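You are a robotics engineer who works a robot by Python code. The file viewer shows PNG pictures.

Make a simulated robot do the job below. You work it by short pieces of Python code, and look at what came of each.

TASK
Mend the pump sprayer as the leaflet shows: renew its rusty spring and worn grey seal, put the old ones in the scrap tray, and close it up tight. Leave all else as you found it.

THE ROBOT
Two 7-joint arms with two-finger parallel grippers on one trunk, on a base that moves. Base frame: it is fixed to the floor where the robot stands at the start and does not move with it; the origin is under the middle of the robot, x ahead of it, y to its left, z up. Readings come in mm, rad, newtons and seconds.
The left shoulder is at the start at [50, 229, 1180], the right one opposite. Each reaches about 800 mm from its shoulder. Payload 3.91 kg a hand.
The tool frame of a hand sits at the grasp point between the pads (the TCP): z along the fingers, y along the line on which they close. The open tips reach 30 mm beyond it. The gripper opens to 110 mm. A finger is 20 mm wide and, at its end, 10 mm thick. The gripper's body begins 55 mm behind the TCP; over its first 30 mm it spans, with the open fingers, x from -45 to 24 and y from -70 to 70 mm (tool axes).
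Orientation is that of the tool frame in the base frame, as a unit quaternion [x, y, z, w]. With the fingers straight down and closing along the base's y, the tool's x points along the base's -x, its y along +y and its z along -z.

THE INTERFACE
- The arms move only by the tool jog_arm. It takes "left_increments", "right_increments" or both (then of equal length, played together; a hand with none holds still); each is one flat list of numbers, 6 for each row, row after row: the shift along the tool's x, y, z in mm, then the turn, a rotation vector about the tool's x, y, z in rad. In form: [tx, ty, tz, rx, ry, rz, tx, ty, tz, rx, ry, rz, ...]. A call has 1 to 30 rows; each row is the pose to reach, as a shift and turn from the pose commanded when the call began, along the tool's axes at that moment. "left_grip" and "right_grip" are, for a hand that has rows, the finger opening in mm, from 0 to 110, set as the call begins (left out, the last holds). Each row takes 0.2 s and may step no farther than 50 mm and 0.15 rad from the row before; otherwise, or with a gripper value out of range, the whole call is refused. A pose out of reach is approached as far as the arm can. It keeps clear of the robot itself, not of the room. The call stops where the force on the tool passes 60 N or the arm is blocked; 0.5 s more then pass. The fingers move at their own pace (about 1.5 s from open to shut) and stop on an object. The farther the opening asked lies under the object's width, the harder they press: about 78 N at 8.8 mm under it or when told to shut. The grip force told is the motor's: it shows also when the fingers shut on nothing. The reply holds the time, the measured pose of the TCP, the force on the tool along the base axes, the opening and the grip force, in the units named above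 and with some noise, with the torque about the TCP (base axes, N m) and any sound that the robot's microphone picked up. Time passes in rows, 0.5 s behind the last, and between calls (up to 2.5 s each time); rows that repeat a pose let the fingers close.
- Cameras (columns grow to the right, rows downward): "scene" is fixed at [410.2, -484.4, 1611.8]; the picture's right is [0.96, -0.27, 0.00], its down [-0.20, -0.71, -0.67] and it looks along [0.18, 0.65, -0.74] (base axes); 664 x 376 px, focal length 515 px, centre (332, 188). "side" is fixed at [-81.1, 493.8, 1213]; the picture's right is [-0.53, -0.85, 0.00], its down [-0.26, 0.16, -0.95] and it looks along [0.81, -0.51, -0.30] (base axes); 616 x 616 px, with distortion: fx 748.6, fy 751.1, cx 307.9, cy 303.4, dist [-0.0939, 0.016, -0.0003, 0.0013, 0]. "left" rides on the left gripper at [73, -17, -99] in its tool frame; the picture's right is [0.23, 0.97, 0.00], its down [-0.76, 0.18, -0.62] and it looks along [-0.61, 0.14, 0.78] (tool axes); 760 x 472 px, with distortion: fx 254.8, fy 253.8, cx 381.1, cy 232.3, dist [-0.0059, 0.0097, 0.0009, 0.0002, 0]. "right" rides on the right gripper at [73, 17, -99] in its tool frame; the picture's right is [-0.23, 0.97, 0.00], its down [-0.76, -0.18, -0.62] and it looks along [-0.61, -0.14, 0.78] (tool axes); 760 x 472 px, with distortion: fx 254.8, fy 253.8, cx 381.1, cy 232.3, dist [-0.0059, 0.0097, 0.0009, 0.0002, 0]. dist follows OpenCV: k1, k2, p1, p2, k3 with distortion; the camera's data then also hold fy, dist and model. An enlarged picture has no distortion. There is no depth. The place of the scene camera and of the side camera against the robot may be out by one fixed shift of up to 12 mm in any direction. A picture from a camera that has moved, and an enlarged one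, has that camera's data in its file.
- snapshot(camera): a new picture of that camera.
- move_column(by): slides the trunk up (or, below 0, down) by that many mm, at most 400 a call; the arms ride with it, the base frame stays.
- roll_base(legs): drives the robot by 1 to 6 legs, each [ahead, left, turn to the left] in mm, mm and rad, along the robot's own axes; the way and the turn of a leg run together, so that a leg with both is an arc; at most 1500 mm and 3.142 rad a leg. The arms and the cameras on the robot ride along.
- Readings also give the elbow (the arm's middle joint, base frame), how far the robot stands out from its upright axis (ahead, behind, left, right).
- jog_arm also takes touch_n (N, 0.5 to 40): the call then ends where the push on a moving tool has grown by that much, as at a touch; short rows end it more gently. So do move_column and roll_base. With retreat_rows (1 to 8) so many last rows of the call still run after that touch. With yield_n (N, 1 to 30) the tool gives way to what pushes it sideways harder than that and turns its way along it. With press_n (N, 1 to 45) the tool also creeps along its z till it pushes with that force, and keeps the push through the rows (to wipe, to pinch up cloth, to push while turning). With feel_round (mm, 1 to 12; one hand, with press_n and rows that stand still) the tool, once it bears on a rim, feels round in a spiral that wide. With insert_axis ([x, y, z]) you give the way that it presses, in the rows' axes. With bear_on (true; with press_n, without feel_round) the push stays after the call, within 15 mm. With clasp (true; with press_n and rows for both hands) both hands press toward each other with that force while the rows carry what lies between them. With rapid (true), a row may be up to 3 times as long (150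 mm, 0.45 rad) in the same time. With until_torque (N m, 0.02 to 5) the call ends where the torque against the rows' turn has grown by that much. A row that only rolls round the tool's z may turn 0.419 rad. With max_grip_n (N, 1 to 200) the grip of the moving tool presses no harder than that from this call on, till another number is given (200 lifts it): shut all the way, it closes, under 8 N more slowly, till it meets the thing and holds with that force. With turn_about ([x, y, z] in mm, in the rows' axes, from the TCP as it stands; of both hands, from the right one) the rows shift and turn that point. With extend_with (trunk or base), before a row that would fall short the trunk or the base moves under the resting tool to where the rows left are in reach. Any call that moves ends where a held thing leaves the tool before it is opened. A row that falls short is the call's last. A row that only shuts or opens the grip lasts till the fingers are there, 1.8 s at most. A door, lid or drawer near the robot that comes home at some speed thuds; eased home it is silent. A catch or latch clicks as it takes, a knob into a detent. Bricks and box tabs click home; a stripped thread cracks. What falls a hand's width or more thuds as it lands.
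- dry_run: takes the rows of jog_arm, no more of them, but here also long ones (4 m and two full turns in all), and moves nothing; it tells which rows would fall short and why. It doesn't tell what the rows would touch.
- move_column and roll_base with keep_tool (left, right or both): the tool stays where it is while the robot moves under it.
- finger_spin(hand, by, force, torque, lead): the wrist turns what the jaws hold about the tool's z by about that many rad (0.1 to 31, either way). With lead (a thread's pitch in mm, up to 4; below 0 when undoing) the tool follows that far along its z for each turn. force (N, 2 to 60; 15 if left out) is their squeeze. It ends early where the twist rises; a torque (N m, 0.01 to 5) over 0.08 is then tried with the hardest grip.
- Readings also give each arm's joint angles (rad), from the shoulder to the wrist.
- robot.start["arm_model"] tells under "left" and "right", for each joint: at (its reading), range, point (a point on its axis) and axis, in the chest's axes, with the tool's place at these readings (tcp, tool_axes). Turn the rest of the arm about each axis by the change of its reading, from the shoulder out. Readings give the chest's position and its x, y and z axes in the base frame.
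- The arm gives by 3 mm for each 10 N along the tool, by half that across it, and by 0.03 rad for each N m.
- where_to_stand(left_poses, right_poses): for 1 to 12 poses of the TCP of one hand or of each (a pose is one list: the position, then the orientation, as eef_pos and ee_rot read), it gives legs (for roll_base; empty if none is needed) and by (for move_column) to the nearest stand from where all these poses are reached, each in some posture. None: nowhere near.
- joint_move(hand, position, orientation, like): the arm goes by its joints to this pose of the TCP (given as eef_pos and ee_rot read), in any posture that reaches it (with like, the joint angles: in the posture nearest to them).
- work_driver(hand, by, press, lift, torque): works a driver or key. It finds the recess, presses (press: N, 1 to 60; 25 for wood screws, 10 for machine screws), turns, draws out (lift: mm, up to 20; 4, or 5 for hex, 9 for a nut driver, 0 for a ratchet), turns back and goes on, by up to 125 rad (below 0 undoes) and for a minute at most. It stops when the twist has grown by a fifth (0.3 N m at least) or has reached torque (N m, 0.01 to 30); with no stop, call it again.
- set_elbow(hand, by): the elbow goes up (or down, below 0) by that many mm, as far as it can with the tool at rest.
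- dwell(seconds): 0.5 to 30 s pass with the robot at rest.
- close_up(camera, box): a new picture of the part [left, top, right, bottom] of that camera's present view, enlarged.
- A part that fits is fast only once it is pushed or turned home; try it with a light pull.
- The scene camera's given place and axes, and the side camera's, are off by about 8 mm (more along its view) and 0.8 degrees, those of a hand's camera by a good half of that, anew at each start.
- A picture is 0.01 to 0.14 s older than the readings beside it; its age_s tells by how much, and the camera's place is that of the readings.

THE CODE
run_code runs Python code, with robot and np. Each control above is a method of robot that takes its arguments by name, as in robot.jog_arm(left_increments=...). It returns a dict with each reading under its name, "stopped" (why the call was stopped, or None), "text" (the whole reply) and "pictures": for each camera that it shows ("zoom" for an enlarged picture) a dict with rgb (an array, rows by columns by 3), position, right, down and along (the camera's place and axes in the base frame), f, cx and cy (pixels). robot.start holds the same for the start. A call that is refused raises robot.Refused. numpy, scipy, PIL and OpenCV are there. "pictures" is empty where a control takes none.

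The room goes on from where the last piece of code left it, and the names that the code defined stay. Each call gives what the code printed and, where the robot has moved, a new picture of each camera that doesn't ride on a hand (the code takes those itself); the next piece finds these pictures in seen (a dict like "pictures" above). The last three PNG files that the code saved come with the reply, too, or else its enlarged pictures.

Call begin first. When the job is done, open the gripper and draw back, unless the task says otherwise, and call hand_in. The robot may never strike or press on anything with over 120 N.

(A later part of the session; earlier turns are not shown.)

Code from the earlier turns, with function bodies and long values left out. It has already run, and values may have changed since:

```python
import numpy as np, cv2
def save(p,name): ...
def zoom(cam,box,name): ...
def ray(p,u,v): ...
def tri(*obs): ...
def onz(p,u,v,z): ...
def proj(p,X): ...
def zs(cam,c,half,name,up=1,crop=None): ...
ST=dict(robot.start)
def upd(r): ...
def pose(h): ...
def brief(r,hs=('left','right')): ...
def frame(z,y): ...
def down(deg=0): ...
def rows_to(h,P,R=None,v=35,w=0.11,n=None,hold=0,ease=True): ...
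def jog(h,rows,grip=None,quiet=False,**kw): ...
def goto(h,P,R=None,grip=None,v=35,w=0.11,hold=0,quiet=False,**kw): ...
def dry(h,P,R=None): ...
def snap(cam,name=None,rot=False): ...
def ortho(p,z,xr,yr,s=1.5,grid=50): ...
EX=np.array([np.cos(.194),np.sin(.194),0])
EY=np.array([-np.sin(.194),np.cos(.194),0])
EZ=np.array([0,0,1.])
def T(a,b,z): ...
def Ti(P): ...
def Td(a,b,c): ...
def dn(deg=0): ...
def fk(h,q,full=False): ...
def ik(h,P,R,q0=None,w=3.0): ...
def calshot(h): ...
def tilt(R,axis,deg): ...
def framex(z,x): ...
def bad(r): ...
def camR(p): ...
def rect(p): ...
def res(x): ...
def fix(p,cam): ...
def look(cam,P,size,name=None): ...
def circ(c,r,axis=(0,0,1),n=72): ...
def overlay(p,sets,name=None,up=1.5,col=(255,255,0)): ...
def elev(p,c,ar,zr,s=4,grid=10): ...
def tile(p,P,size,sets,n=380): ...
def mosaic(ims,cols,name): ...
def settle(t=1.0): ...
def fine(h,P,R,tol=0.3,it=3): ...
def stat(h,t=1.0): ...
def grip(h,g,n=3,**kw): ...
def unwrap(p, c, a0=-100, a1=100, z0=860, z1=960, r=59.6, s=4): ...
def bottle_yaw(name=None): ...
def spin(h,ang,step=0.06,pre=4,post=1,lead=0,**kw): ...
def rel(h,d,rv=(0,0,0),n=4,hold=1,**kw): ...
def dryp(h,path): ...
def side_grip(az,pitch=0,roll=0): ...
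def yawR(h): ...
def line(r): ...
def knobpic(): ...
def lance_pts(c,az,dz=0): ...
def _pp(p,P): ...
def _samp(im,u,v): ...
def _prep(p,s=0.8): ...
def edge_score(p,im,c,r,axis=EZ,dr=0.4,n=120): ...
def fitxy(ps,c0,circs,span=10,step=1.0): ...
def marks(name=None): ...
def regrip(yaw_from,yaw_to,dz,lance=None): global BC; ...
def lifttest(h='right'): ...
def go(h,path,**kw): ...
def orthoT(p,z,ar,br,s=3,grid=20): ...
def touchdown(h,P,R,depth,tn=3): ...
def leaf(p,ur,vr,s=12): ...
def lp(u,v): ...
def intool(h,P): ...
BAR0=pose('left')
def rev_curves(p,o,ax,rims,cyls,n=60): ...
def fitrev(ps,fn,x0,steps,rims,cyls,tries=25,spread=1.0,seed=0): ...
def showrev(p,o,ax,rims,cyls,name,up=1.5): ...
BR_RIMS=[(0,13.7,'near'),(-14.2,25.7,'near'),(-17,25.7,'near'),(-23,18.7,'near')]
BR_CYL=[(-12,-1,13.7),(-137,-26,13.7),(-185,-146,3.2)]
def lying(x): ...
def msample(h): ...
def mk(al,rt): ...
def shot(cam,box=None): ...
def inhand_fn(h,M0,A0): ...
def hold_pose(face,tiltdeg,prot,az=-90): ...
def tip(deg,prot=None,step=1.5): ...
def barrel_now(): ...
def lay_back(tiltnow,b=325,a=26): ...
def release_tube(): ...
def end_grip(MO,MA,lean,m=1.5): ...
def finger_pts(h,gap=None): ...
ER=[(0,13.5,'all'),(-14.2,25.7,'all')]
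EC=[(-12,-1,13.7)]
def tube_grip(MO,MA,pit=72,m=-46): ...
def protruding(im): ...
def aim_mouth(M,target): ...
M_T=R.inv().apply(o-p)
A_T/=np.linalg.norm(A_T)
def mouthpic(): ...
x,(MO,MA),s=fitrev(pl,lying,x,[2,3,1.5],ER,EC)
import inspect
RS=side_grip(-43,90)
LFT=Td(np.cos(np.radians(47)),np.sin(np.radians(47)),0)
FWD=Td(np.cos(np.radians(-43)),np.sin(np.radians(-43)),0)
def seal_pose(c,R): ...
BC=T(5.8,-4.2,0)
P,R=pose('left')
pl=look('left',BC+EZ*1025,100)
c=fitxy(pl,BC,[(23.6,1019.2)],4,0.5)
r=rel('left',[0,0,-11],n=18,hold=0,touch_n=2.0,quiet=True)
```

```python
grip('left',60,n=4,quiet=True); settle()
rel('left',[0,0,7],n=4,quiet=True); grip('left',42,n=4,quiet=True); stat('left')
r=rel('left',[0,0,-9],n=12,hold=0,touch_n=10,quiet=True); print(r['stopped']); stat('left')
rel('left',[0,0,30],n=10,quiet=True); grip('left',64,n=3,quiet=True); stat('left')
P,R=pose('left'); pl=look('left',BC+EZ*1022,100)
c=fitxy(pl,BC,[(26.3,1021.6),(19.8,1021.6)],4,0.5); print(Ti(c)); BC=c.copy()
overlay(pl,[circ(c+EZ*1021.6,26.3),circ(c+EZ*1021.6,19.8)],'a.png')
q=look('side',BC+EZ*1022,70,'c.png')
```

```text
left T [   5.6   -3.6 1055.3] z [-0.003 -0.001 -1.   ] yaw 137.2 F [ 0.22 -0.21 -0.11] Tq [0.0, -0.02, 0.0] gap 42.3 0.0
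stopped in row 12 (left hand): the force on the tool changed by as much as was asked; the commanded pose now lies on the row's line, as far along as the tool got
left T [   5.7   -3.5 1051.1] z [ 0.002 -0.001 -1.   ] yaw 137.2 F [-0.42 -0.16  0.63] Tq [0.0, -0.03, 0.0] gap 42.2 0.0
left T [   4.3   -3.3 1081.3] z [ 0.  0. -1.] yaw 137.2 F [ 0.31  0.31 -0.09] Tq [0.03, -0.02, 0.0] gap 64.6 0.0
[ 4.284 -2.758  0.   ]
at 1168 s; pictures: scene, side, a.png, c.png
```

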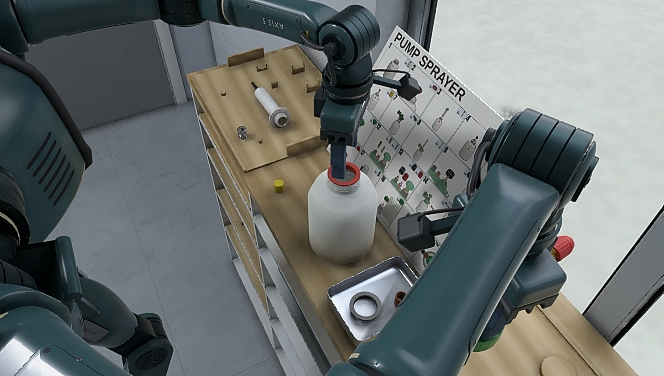

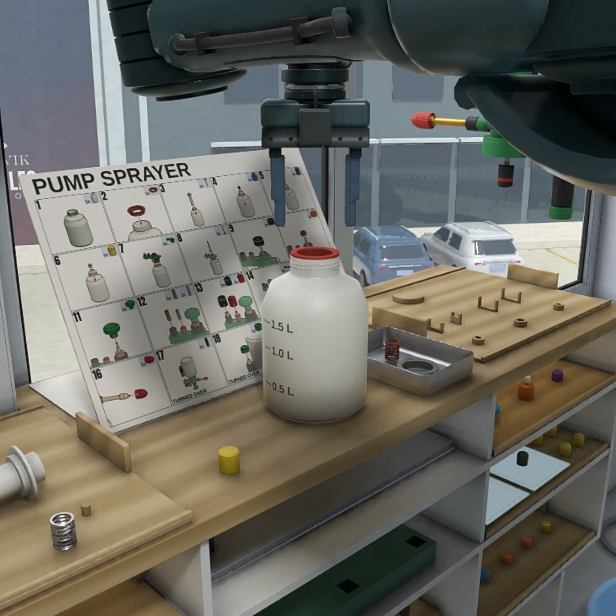

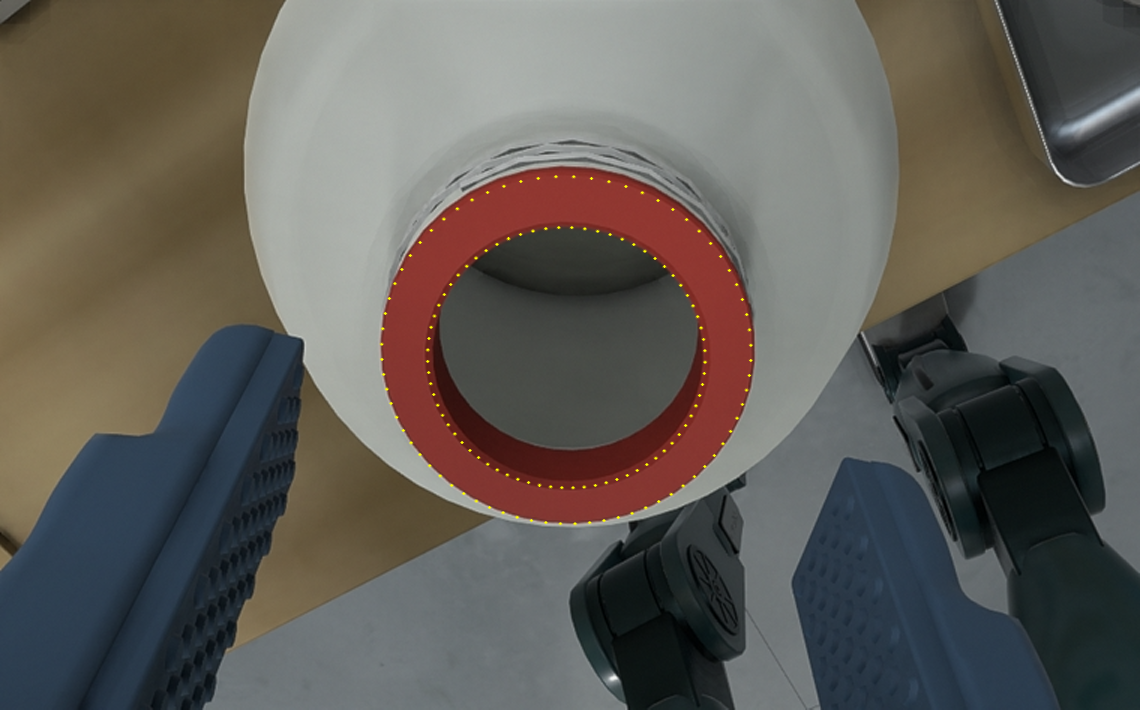

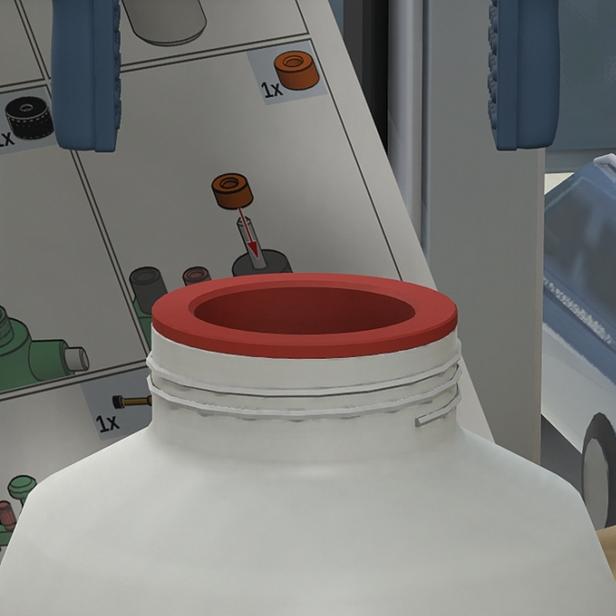

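```python
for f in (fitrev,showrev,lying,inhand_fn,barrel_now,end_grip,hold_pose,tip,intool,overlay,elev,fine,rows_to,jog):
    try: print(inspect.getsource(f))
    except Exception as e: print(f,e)
print(BR_RIMS,BR_CYL,ER,EC)
print(Ti(MO),MA, Ti(BAR0) if np.shape(BAR0)==(3,) else BAR0)
go('left',[(T(-10,60,1130),RS),(T(10,250,1080),side_grip(-75,88)),(T(25,330,965),side_grip(-90,84.3))],v=25,grip=42)
stat('left'); print(ST['left_joint angles'])
pl=look('left',MO+Td(0,30,0),150,'a.png')
```

```text
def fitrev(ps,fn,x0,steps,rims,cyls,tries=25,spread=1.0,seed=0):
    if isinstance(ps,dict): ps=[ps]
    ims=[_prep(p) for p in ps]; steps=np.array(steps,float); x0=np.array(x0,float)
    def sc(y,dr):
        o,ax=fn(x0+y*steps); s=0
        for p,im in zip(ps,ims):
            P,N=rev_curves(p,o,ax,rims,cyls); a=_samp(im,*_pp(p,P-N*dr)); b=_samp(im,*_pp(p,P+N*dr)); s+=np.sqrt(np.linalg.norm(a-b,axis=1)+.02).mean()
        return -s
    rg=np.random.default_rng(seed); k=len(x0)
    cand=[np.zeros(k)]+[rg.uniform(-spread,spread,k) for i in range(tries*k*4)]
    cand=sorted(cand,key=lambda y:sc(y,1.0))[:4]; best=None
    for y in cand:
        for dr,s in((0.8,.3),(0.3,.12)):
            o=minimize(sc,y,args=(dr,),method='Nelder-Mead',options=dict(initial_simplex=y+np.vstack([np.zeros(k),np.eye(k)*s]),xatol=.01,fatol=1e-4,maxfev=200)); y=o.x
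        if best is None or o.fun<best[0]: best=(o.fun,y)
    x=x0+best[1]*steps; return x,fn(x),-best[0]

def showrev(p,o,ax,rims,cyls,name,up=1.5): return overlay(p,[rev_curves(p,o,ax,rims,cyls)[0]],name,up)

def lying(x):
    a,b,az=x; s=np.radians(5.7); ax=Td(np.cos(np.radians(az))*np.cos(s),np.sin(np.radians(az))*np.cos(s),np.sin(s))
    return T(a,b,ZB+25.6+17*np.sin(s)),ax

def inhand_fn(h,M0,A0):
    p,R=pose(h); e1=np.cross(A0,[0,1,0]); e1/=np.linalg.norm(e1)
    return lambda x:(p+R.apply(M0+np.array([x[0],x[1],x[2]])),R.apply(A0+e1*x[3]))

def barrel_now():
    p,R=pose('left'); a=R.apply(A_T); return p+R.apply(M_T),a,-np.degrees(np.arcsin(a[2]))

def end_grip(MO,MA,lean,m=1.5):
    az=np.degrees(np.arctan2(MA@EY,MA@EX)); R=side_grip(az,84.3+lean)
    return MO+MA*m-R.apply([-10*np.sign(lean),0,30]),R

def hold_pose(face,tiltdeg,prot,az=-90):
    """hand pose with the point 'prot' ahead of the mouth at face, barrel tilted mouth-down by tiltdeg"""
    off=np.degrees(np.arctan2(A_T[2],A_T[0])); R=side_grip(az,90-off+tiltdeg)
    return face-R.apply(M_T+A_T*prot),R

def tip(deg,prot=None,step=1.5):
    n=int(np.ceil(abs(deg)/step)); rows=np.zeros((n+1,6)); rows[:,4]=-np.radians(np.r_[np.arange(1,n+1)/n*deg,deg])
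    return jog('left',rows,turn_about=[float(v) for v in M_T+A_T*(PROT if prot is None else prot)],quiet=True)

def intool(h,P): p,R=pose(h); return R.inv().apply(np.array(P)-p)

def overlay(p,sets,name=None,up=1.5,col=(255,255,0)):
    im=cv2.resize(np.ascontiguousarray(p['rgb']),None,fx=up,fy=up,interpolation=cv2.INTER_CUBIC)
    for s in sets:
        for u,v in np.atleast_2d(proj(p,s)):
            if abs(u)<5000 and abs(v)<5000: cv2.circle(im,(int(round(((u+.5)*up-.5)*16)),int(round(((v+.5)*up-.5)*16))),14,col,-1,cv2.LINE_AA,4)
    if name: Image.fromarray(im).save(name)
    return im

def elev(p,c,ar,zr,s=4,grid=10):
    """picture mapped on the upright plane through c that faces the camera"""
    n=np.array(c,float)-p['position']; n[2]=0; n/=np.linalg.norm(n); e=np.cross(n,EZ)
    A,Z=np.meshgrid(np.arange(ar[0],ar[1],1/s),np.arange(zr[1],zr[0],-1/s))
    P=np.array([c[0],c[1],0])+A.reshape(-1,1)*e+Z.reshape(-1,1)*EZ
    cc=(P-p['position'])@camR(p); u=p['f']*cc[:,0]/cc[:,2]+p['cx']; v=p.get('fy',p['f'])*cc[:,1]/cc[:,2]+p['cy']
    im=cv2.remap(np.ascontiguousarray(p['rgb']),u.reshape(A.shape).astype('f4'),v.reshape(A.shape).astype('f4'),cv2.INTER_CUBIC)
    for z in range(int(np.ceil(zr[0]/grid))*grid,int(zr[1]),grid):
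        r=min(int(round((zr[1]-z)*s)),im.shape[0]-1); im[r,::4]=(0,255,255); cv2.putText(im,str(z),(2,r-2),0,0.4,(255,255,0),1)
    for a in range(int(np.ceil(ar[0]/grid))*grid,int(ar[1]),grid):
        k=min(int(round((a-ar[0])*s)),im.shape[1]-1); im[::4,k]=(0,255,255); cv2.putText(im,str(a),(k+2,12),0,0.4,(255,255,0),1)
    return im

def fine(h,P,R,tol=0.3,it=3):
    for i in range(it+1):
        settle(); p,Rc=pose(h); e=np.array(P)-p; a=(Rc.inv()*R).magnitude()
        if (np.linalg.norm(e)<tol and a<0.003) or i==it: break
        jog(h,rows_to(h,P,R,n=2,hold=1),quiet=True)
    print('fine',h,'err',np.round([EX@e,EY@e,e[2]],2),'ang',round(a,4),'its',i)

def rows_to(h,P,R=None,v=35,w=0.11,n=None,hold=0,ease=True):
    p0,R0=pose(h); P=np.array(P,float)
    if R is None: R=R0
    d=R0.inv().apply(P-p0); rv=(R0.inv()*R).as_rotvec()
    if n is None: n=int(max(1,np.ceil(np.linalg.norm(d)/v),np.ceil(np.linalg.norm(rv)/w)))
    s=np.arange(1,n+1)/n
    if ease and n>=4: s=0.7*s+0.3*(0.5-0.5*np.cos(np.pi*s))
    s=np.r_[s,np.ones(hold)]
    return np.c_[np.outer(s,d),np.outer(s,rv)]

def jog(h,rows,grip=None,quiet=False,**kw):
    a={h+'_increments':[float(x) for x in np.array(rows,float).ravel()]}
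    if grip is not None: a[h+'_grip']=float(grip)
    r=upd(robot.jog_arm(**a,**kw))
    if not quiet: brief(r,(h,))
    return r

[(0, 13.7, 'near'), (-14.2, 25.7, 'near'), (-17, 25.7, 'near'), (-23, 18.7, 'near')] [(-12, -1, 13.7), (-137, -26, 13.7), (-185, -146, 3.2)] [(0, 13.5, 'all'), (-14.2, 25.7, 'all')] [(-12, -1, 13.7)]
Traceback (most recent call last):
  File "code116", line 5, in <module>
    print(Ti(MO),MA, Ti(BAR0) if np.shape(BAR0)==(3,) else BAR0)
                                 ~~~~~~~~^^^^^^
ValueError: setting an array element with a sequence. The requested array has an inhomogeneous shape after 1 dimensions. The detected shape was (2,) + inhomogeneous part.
at 1168 s; pictures: none, as the robot has not moved
```

```python
print(Ti(MO),MA, Ti(BAR0[0]), M_T, A_T)
go('left',[(T(-10,60,1130),RS),(T(10,250,1080),side_grip(-75,88)),(T(25,335,960),side_grip(-90,84.3))],v=25,grip=42)
stat('left'); print(ST['left_joint angles'])
pl=look('left',MO+Td(0,45,0),200)
x,(o,ax),s=fitrev(pl,lying,[27.3,323,-90],[4,4,3],BR_RIMS,BR_CYL); print(x,Ti(o),s)
showrev(pl,o,ax,BR_RIMS,BR_CYL,'a.png'); MO,MA=o,ax
```

```text
[ 27.349 322.953 873.588] [ 0.185 -0.978  0.099] [  -5.339   12.769 1036.6  ] [36.605 -0.026 50.288] [0.779 0.005 0.627]
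left T [ 25.2 337.9 960.4] z [-0.006 -0.096 -0.995] yaw 90.3 F [ 0.1   0.65 -0.09] Tq [0.01, 0.0, 0.01] gap 42.3 0.1
[1.241, 0.857, -1.4, 1.379, -1.679, 1.405, -1.061]
[ 27.921 321.602 -89.515] [ 27.921 321.602 873.588] 1.318357229232788
at 1174 s; pictures: scene, side, a.png
```

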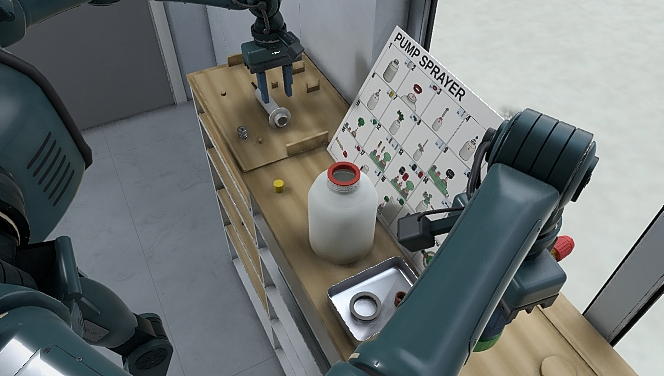

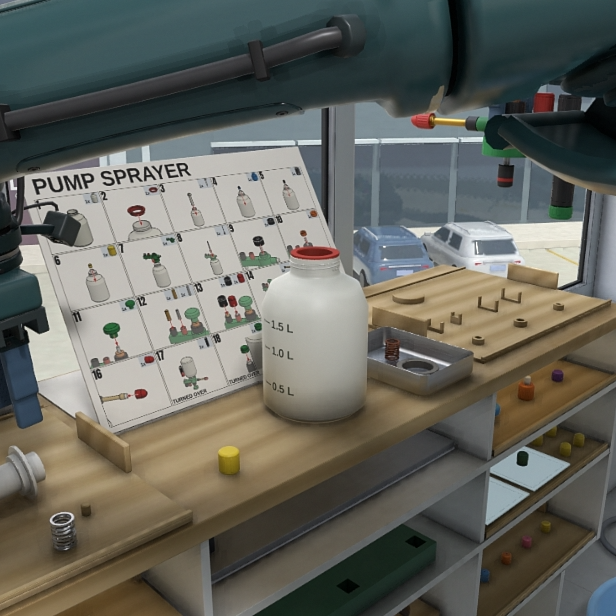

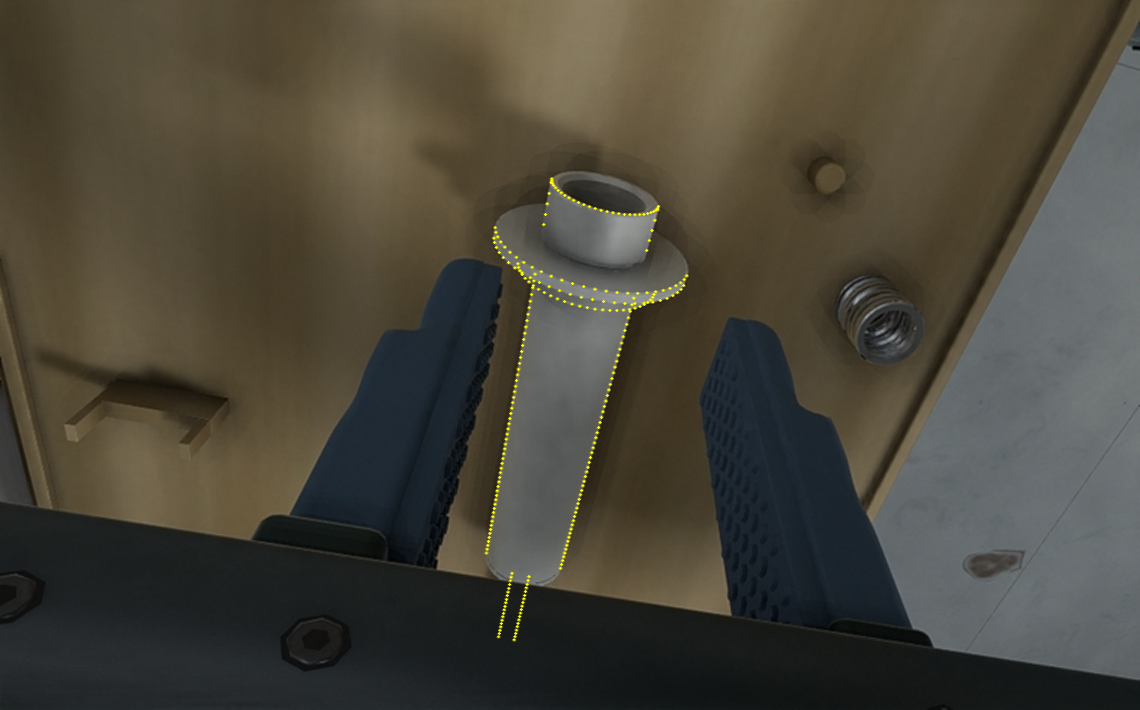

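```python
def stub_grip(MO,MA,back,zt=19):
    az=np.degrees(np.arctan2(MA@EY,MA@EX)); R=side_grip(az,84.3)
    return MO-MA*back-R.apply([0,0,zt]),R
Pg,Rg=stub_grip(MO,MA,-1.0)
r=goto('left',Pg-Rg.apply([0,0,40]),Rg,v=10,quiet=True,grip=40); settle()
r=goto('left',Pg,Rg,v=4,touch_n=1.8,quiet=True); print(r['stopped']); stat('left')
pl=look('left',MO+Td(0,25,0),130)
x,(o,ax),s=fitrev(pl,lying,x,[3,3,2],ER,EC+[(-137,-26,13.7)]); print(x,Ti(o),s, intool('left',o))
showrev(pl,o,ax,ER,EC,'a.png')
look('scene',MO+Td(0,10,0),90,'b.png'); look('side',MO+Td(0,10,0),110,'c.png');
```

```text
None
left T [ 27.6 321.1 893.2] z [ 0.004 -0.098 -0.995] yaw 90.7 F [-0.33 -0.21 -0.07] Tq [0.0, 0.01, 0.01] gap 40.5 0.1
[ 28.056 320.803 -89.439] [ 28.056 320.803 873.588] 1.0071208477020264 [-1.628 -0.379 19.547]
at 1180 s; pictures: scene, side, a.png, b.png, c.png
```

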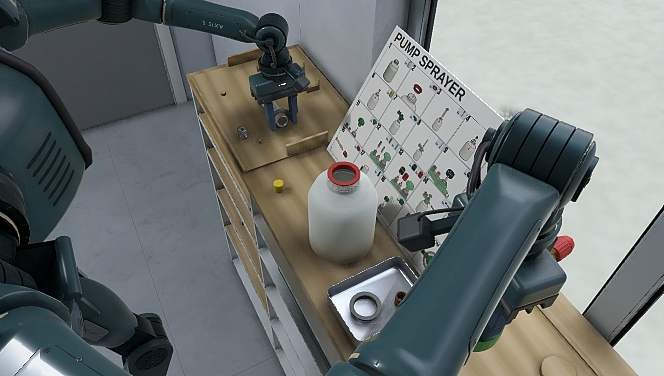

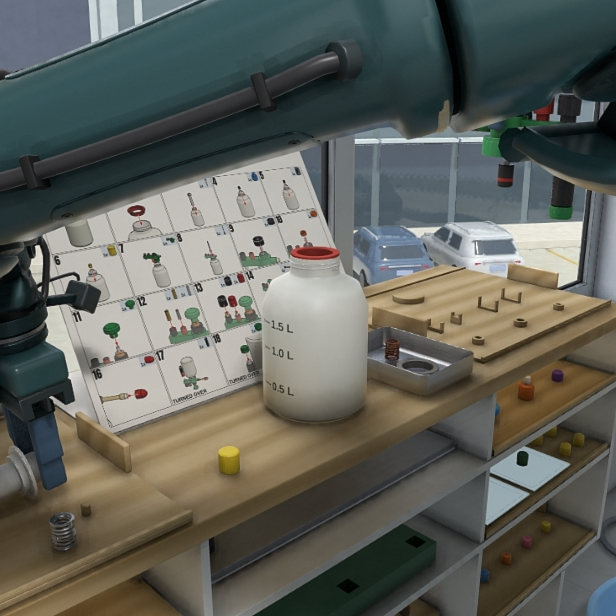

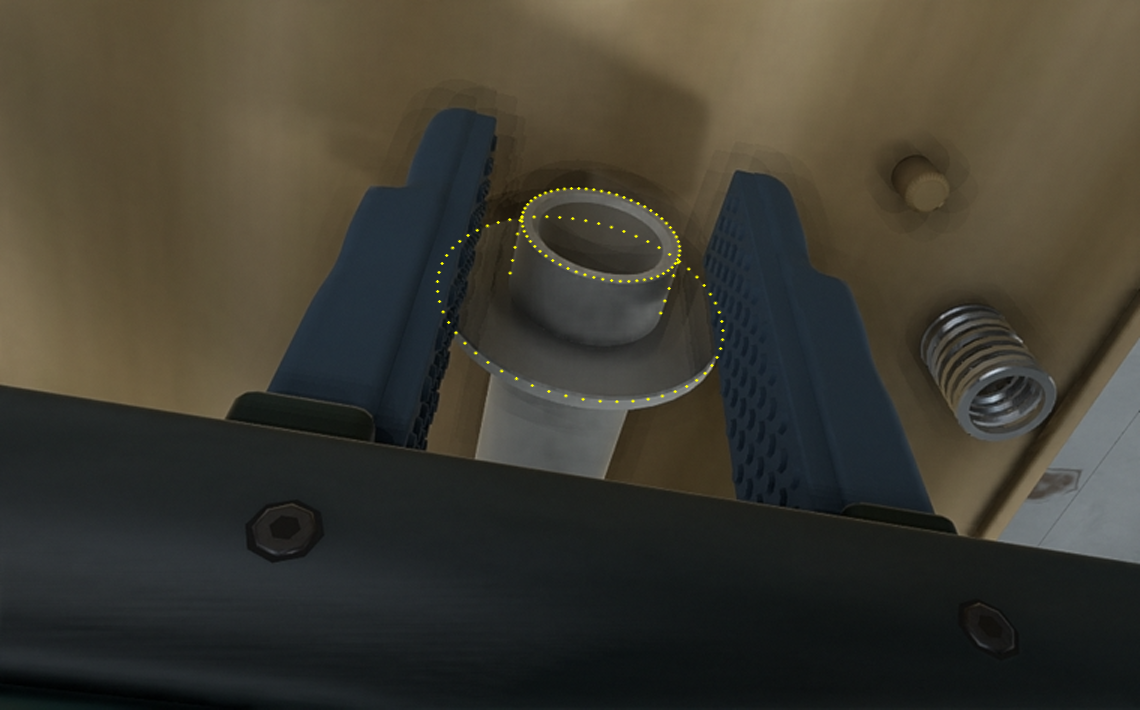

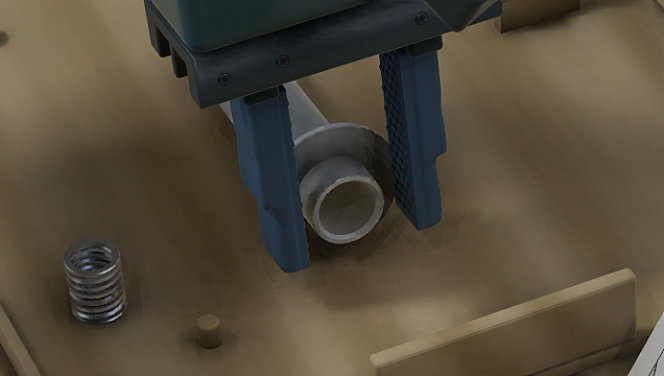

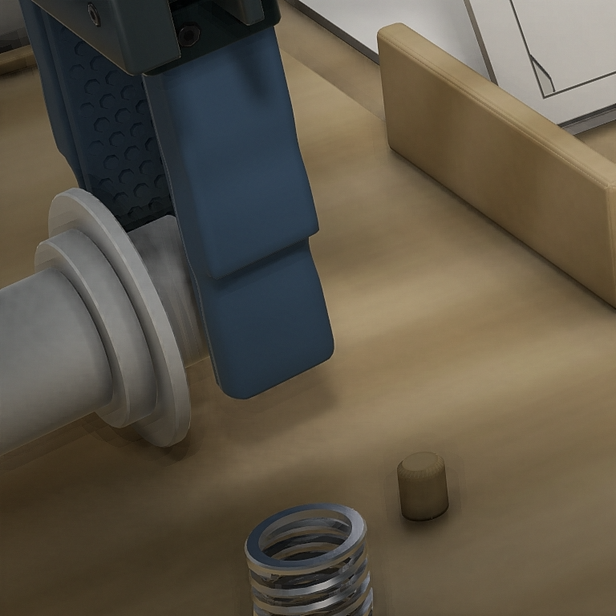

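```python
P,R=pose('left'); d=R.apply([-4.2,-0.4,0.5])
r=rel('left',d,n=5,hold=2,quiet=True); stat('left')
grip('left',10,n=8,max_grip_n=50,quiet=True); stat('left')
r=rel('left',[0,0,25],n=8,hold=1,quiet=True); stat('left')
M_T=np.array([2.6,0,19.0]); A_T=np.array([1.0,0,0])
P,R=pose('left'); pl=look('left',P+R.apply([-10,0,19]),130)
x,(o,ax),s=fitrev(pl,inhand_fn('left',M_T,A_T),[0,0,0,0],[2,1,2,0.05],ER,EC+[(-60,-26,13.7)]); print(x,s,intool('left',o),R.inv().apply(ax))
showrev(pl,o,ax,ER,EC+[(-137,-26,13.7)],'a.png')
look('scene',o+Td(0,80,0),220,'b.png'); look('side',o+Td(0,10,0),110,'c.png');
```

```text
left T [ 29.1 326.  893. ] z [ 0.004 -0.098 -0.995] yaw 90.7 F [ 0.12  0.38 -0.4 ] Tq [-0.02, 0.01, 0.01] gap 40.5 0.0
left T [ 28.9 326.1 892.8] z [ 0.002 -0.099 -0.995] yaw 90.7 F [ 0.17 -0.26  0.07] Tq [0.03, 0.03, -0.02] gap 26.7 45.0
left T [ 27.8 325.7 918.2] z [ 0.002 -0.099 -0.995] yaw 90.8 F [ 0.17  0.2  -0.54] Tq [-0.02, 0.01, 0.0] gap 26.7 44.4
[-3.055  0.59   3.45   0.006] 1.1787073612213135 [-0.455  0.59  22.45 ] [ 1.    -0.     0.006]
at 1189 s; pictures: scene, side, a.png, b.png, c.png
```

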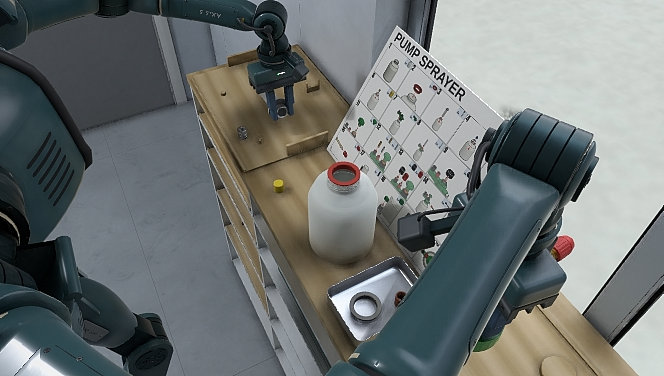

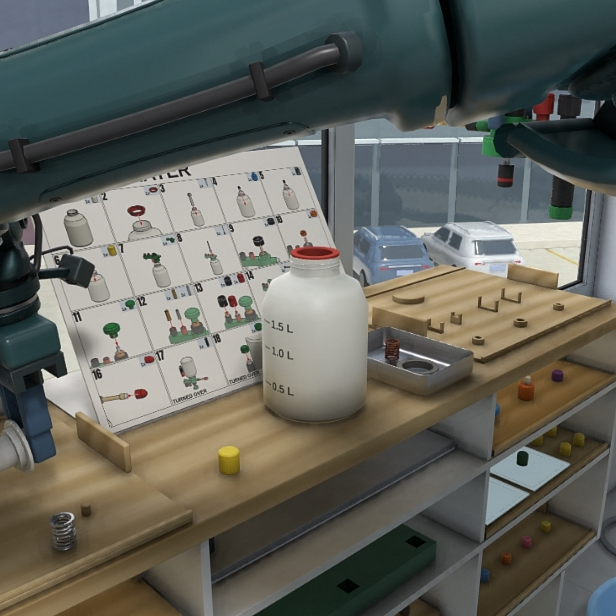

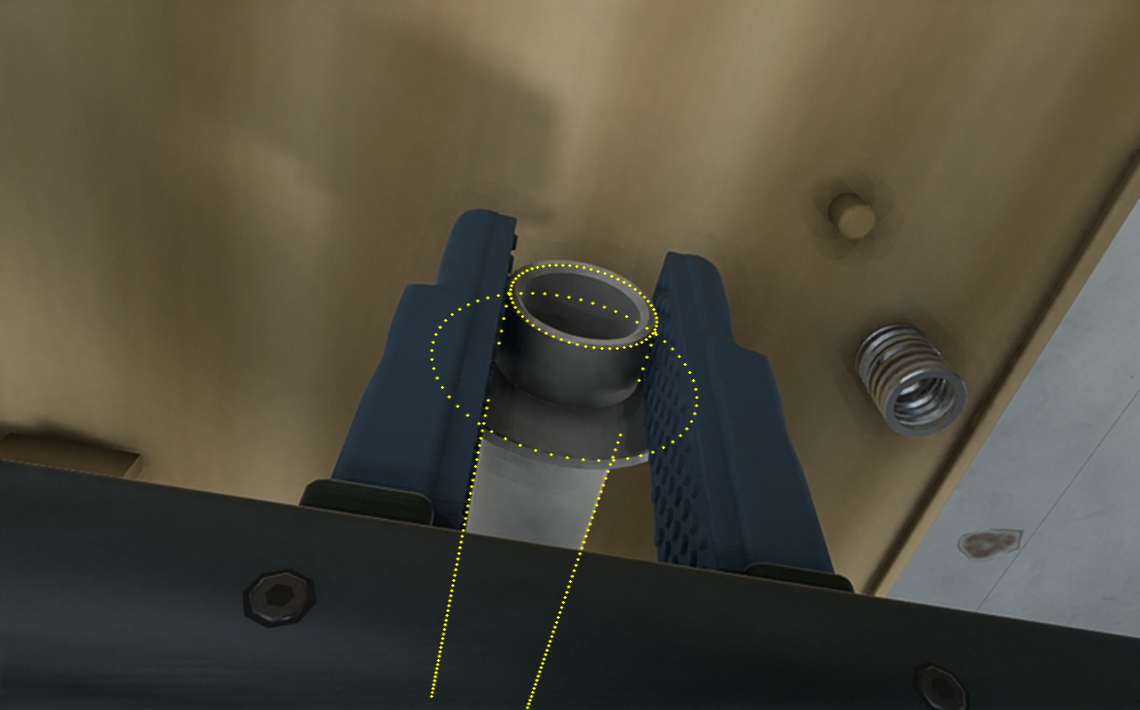

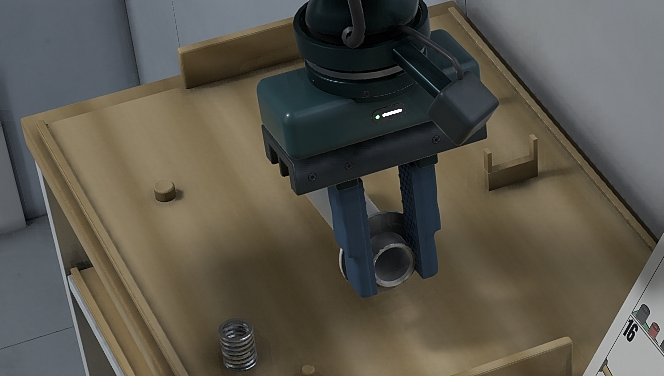

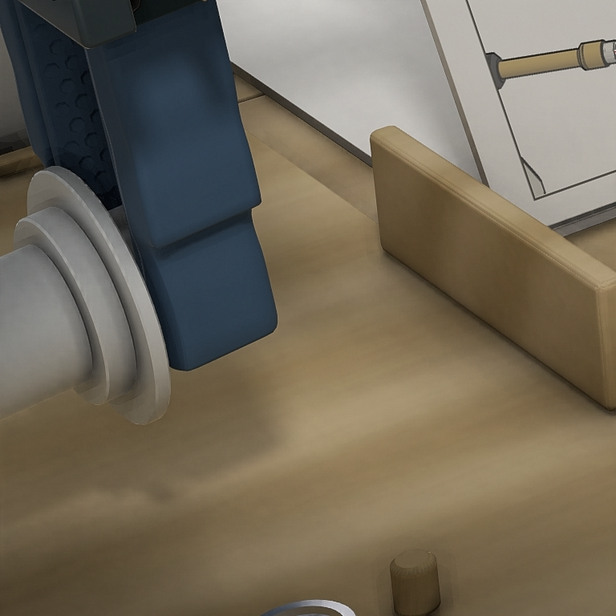

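```python
RB=side_grip(-60); AB=RB.apply([0,0,1])
go('left',[(T(25,312,960),side_grip(-90,80)),(T(-10,250,1150),side_grip(-90,45)),(T(-40,100,1240),side_grip(-70,10))],v=20,w=0.07)
go('left',[(BC-AB*19+EZ*1242,RB)],v=15,w=0.05); stat('left'); print(ST['left_joint angles'])
q=look('side',BC+EZ*1130,300,'c.png'); q2=look('scene',BC+EZ*1130,300,'b.png')
P,R=pose('left'); pl=look('left',P+R.apply(M_T),110,'a.png')
```

```text
left T [  -4.5   14.5 1239.6] z [ 0.503 -0.864 -0.002] yaw 120.2 F [-0.38  0.24 -0.25] Tq [0.03, 0.02, 0.0] gap 26.7 45.4
[1.07, 0.641, -1.023, 2.009, -2.279, 0.398, 0.398]
at 1198 s; pictures: scene, side, c.png, b.png, a.png
```

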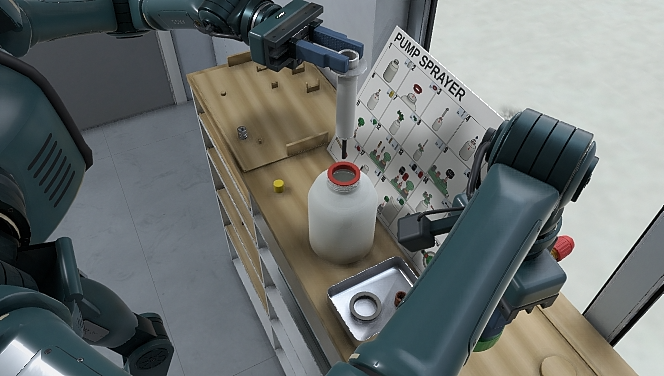

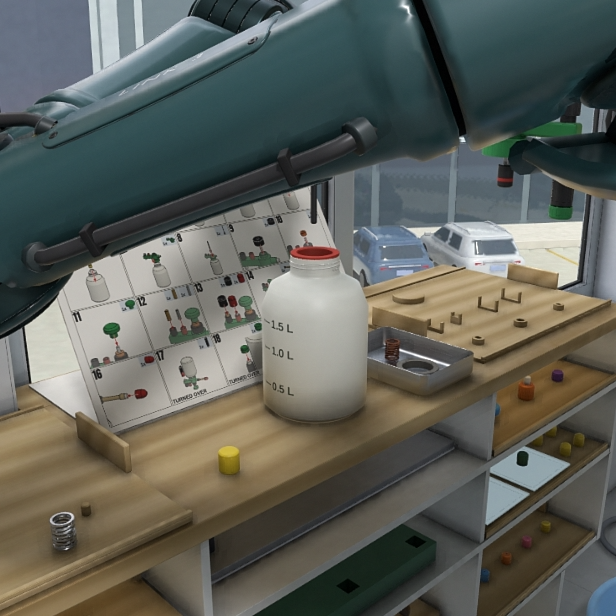

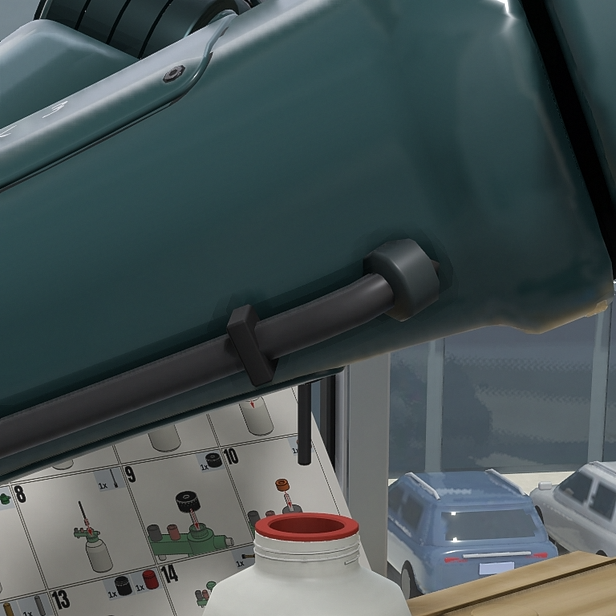

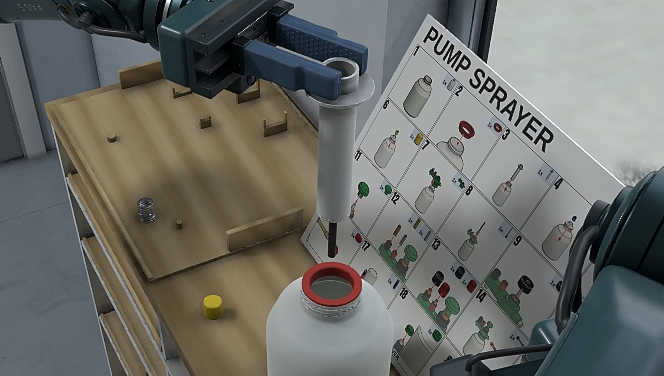

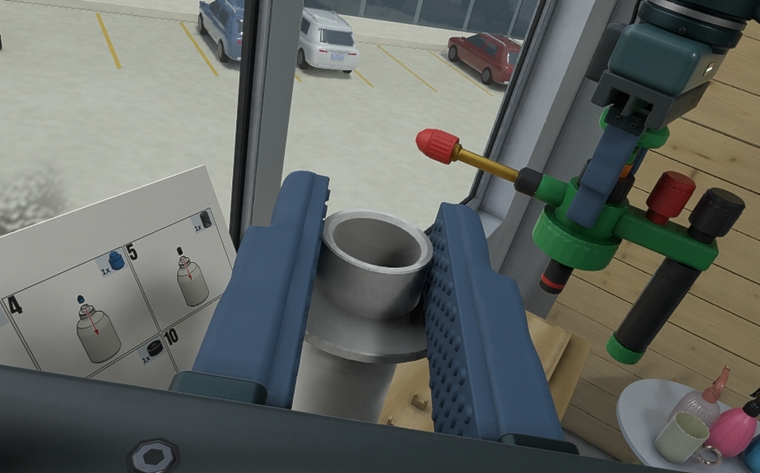

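```python
r=goto('left',BC-AB*19+EZ*1170,RB,v=5,touch_n=2.5,quiet=True); print(r['stopped']); stat('left')
q=look('side',BC+EZ*1030,90); q2=look('scene',BC+EZ*1030,90)
save(q,'a.png')
if not r['stopped']:
    r=goto('left',BC-AB*19+EZ*1052,RB,v=5,touch_n=2.5,quiet=True); print(r['stopped']); stat('left'); print(ST['left_joint angles'])
    q=look('side',BC+EZ*1030,70,'c.png'); q2=look('scene',BC+EZ*1030,70,'b.png')
```

```text
None
left T [  -2.7   12.5 1170.9] z [ 0.5   -0.866  0.009] yaw 120.0 F [-0.43  0.04 -0.29] Tq [0.03, 0.01, 0.0] gap 26.7 45.6
None
left T [  -7.1   16.  1050.5] z [ 0.496 -0.868 -0.004] yaw 119.7 F [ 0.23 -0.07 -0.68] Tq [-0.02, -0.01, 0.02] gap 26.7 45.1
[0.756, 0.628, -1.21, 1.785, -2.4, -0.026, 0.173]
at 1209 s; pictures: scene, side, a.png, c.png, b.png
```

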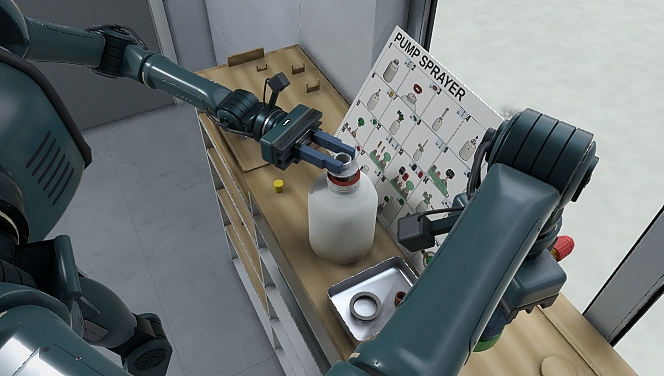

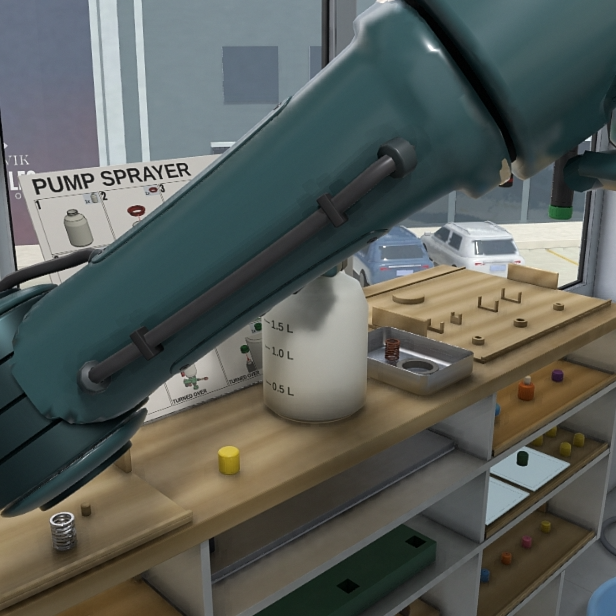

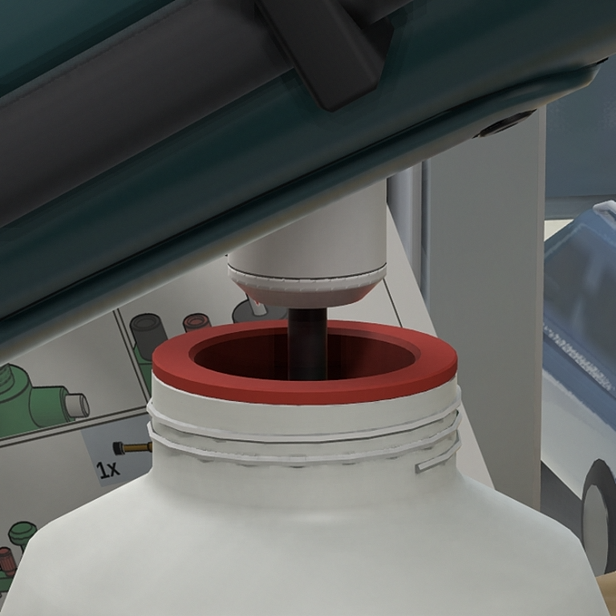

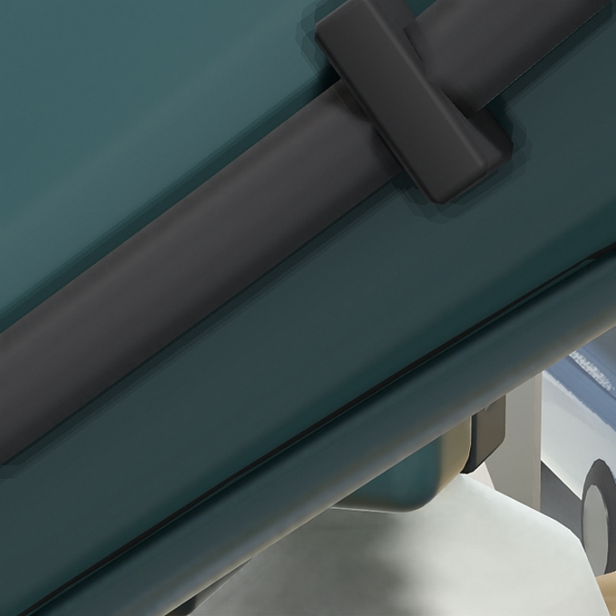

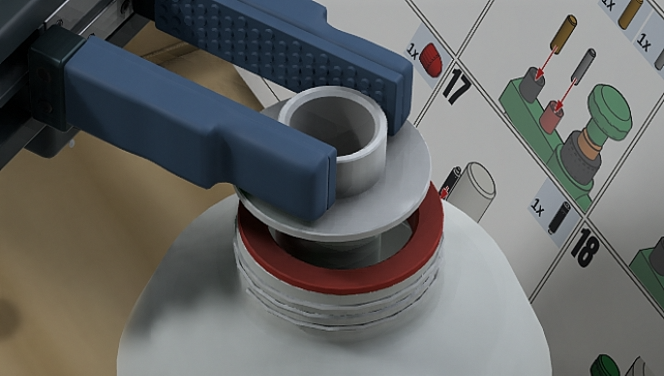

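```python
rel('left',AB*2.5-EZ*3,n=4,hold=3,quiet=True); stat('left'); print(ST['left_joint angles'])
q2=look('scene',BC+EZ*1030,70,'b.png')
P,R=pose('left'); pl=look('left',BC+EZ*1028,90)
overlay(pl,[circ(BC+EZ*1021.6,26.5),circ(P+R.apply(M_T-[14.2,0,0]),25.7)],'a.png')
pr=look('right',BC+EZ*1030,90,'c.png')
```

```text
left T [  -5.7   12.9 1048.7] z [ 0.499 -0.867 -0.002] yaw 119.9 F [-0.01  0.06 -0.63] Tq [0.01, 0.02, -0.03] gap 26.7 45.2
[0.757, 0.62, -1.213, 1.773, -2.4, -0.03, 0.169]
at 1212 s; pictures: scene, side, b.png, a.png, c.png
```

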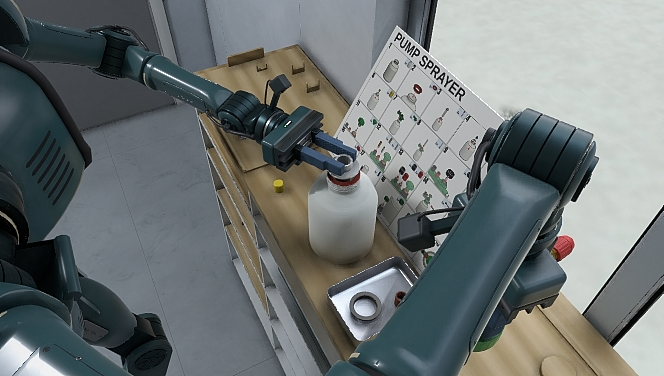

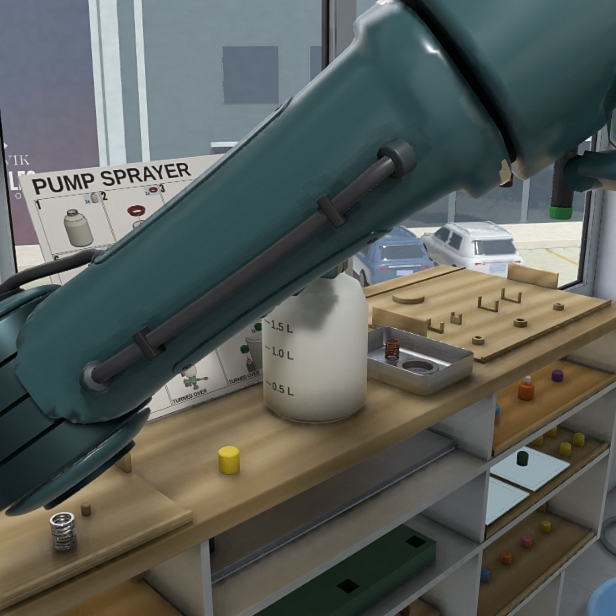

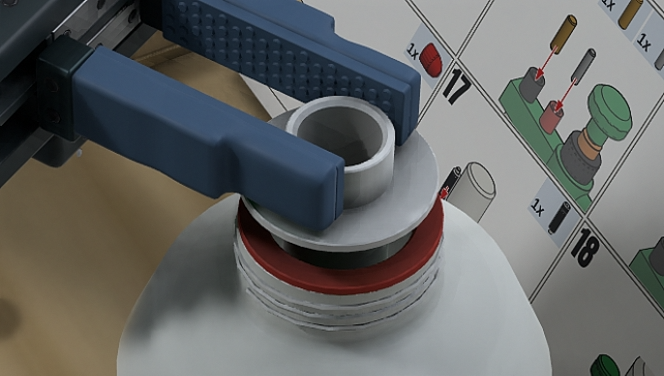

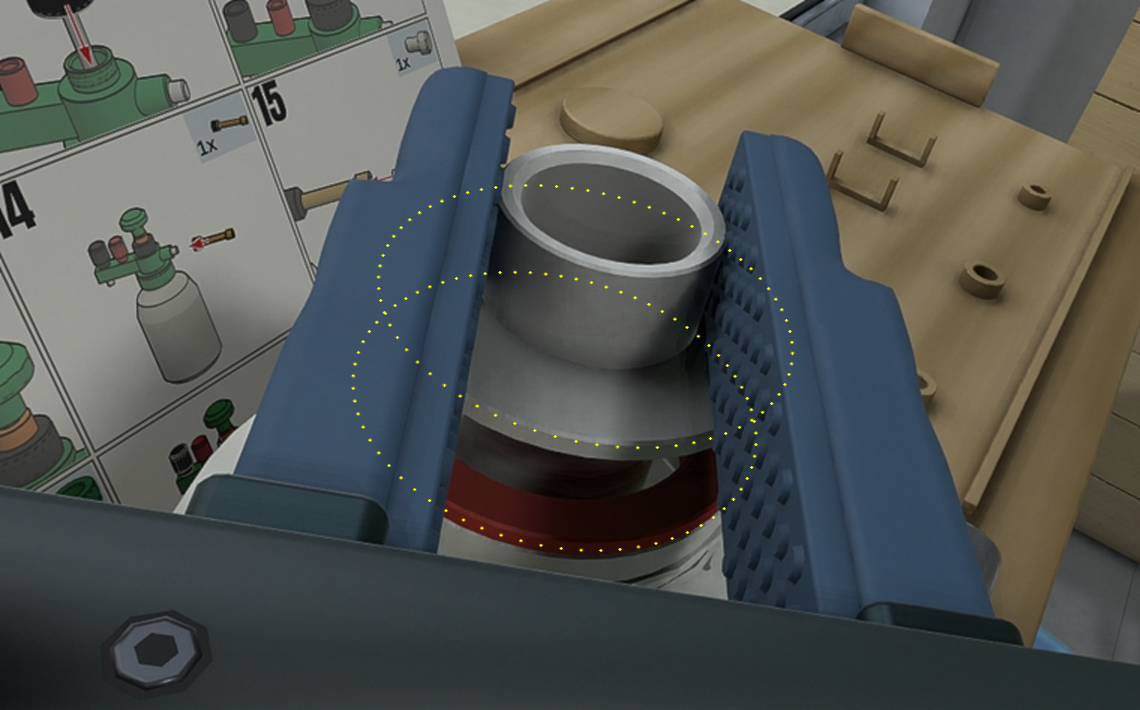

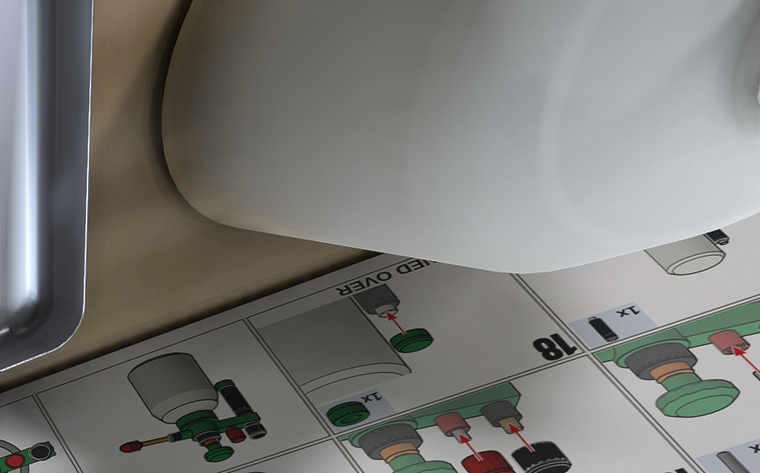

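```python
r=rel('left',[0,0,-16],n=20,hold=0,touch_n=2.5,quiet=True); print(r['stopped']); stat('left')
q2=look('scene',BC+EZ*1030,70,'b.png')
P,R=pose('left'); pl=look('left',BC+EZ*1028,90,'a.png')
```

```text
stopped in row 19 (left hand): the force on the tool changed by as much as was asked; the commanded pose now lies on the row's line, as far along as the tool got
left T [  -5.1   13.  1035.3] z [ 0.5   -0.866 -0.003] yaw 120.0 F [-0.07  0.54  0.76] Tq [0.0, -0.04, 0.0] gap 26.7 45.3
at 1217 s; pictures: scene, side, b.png, a.png
```

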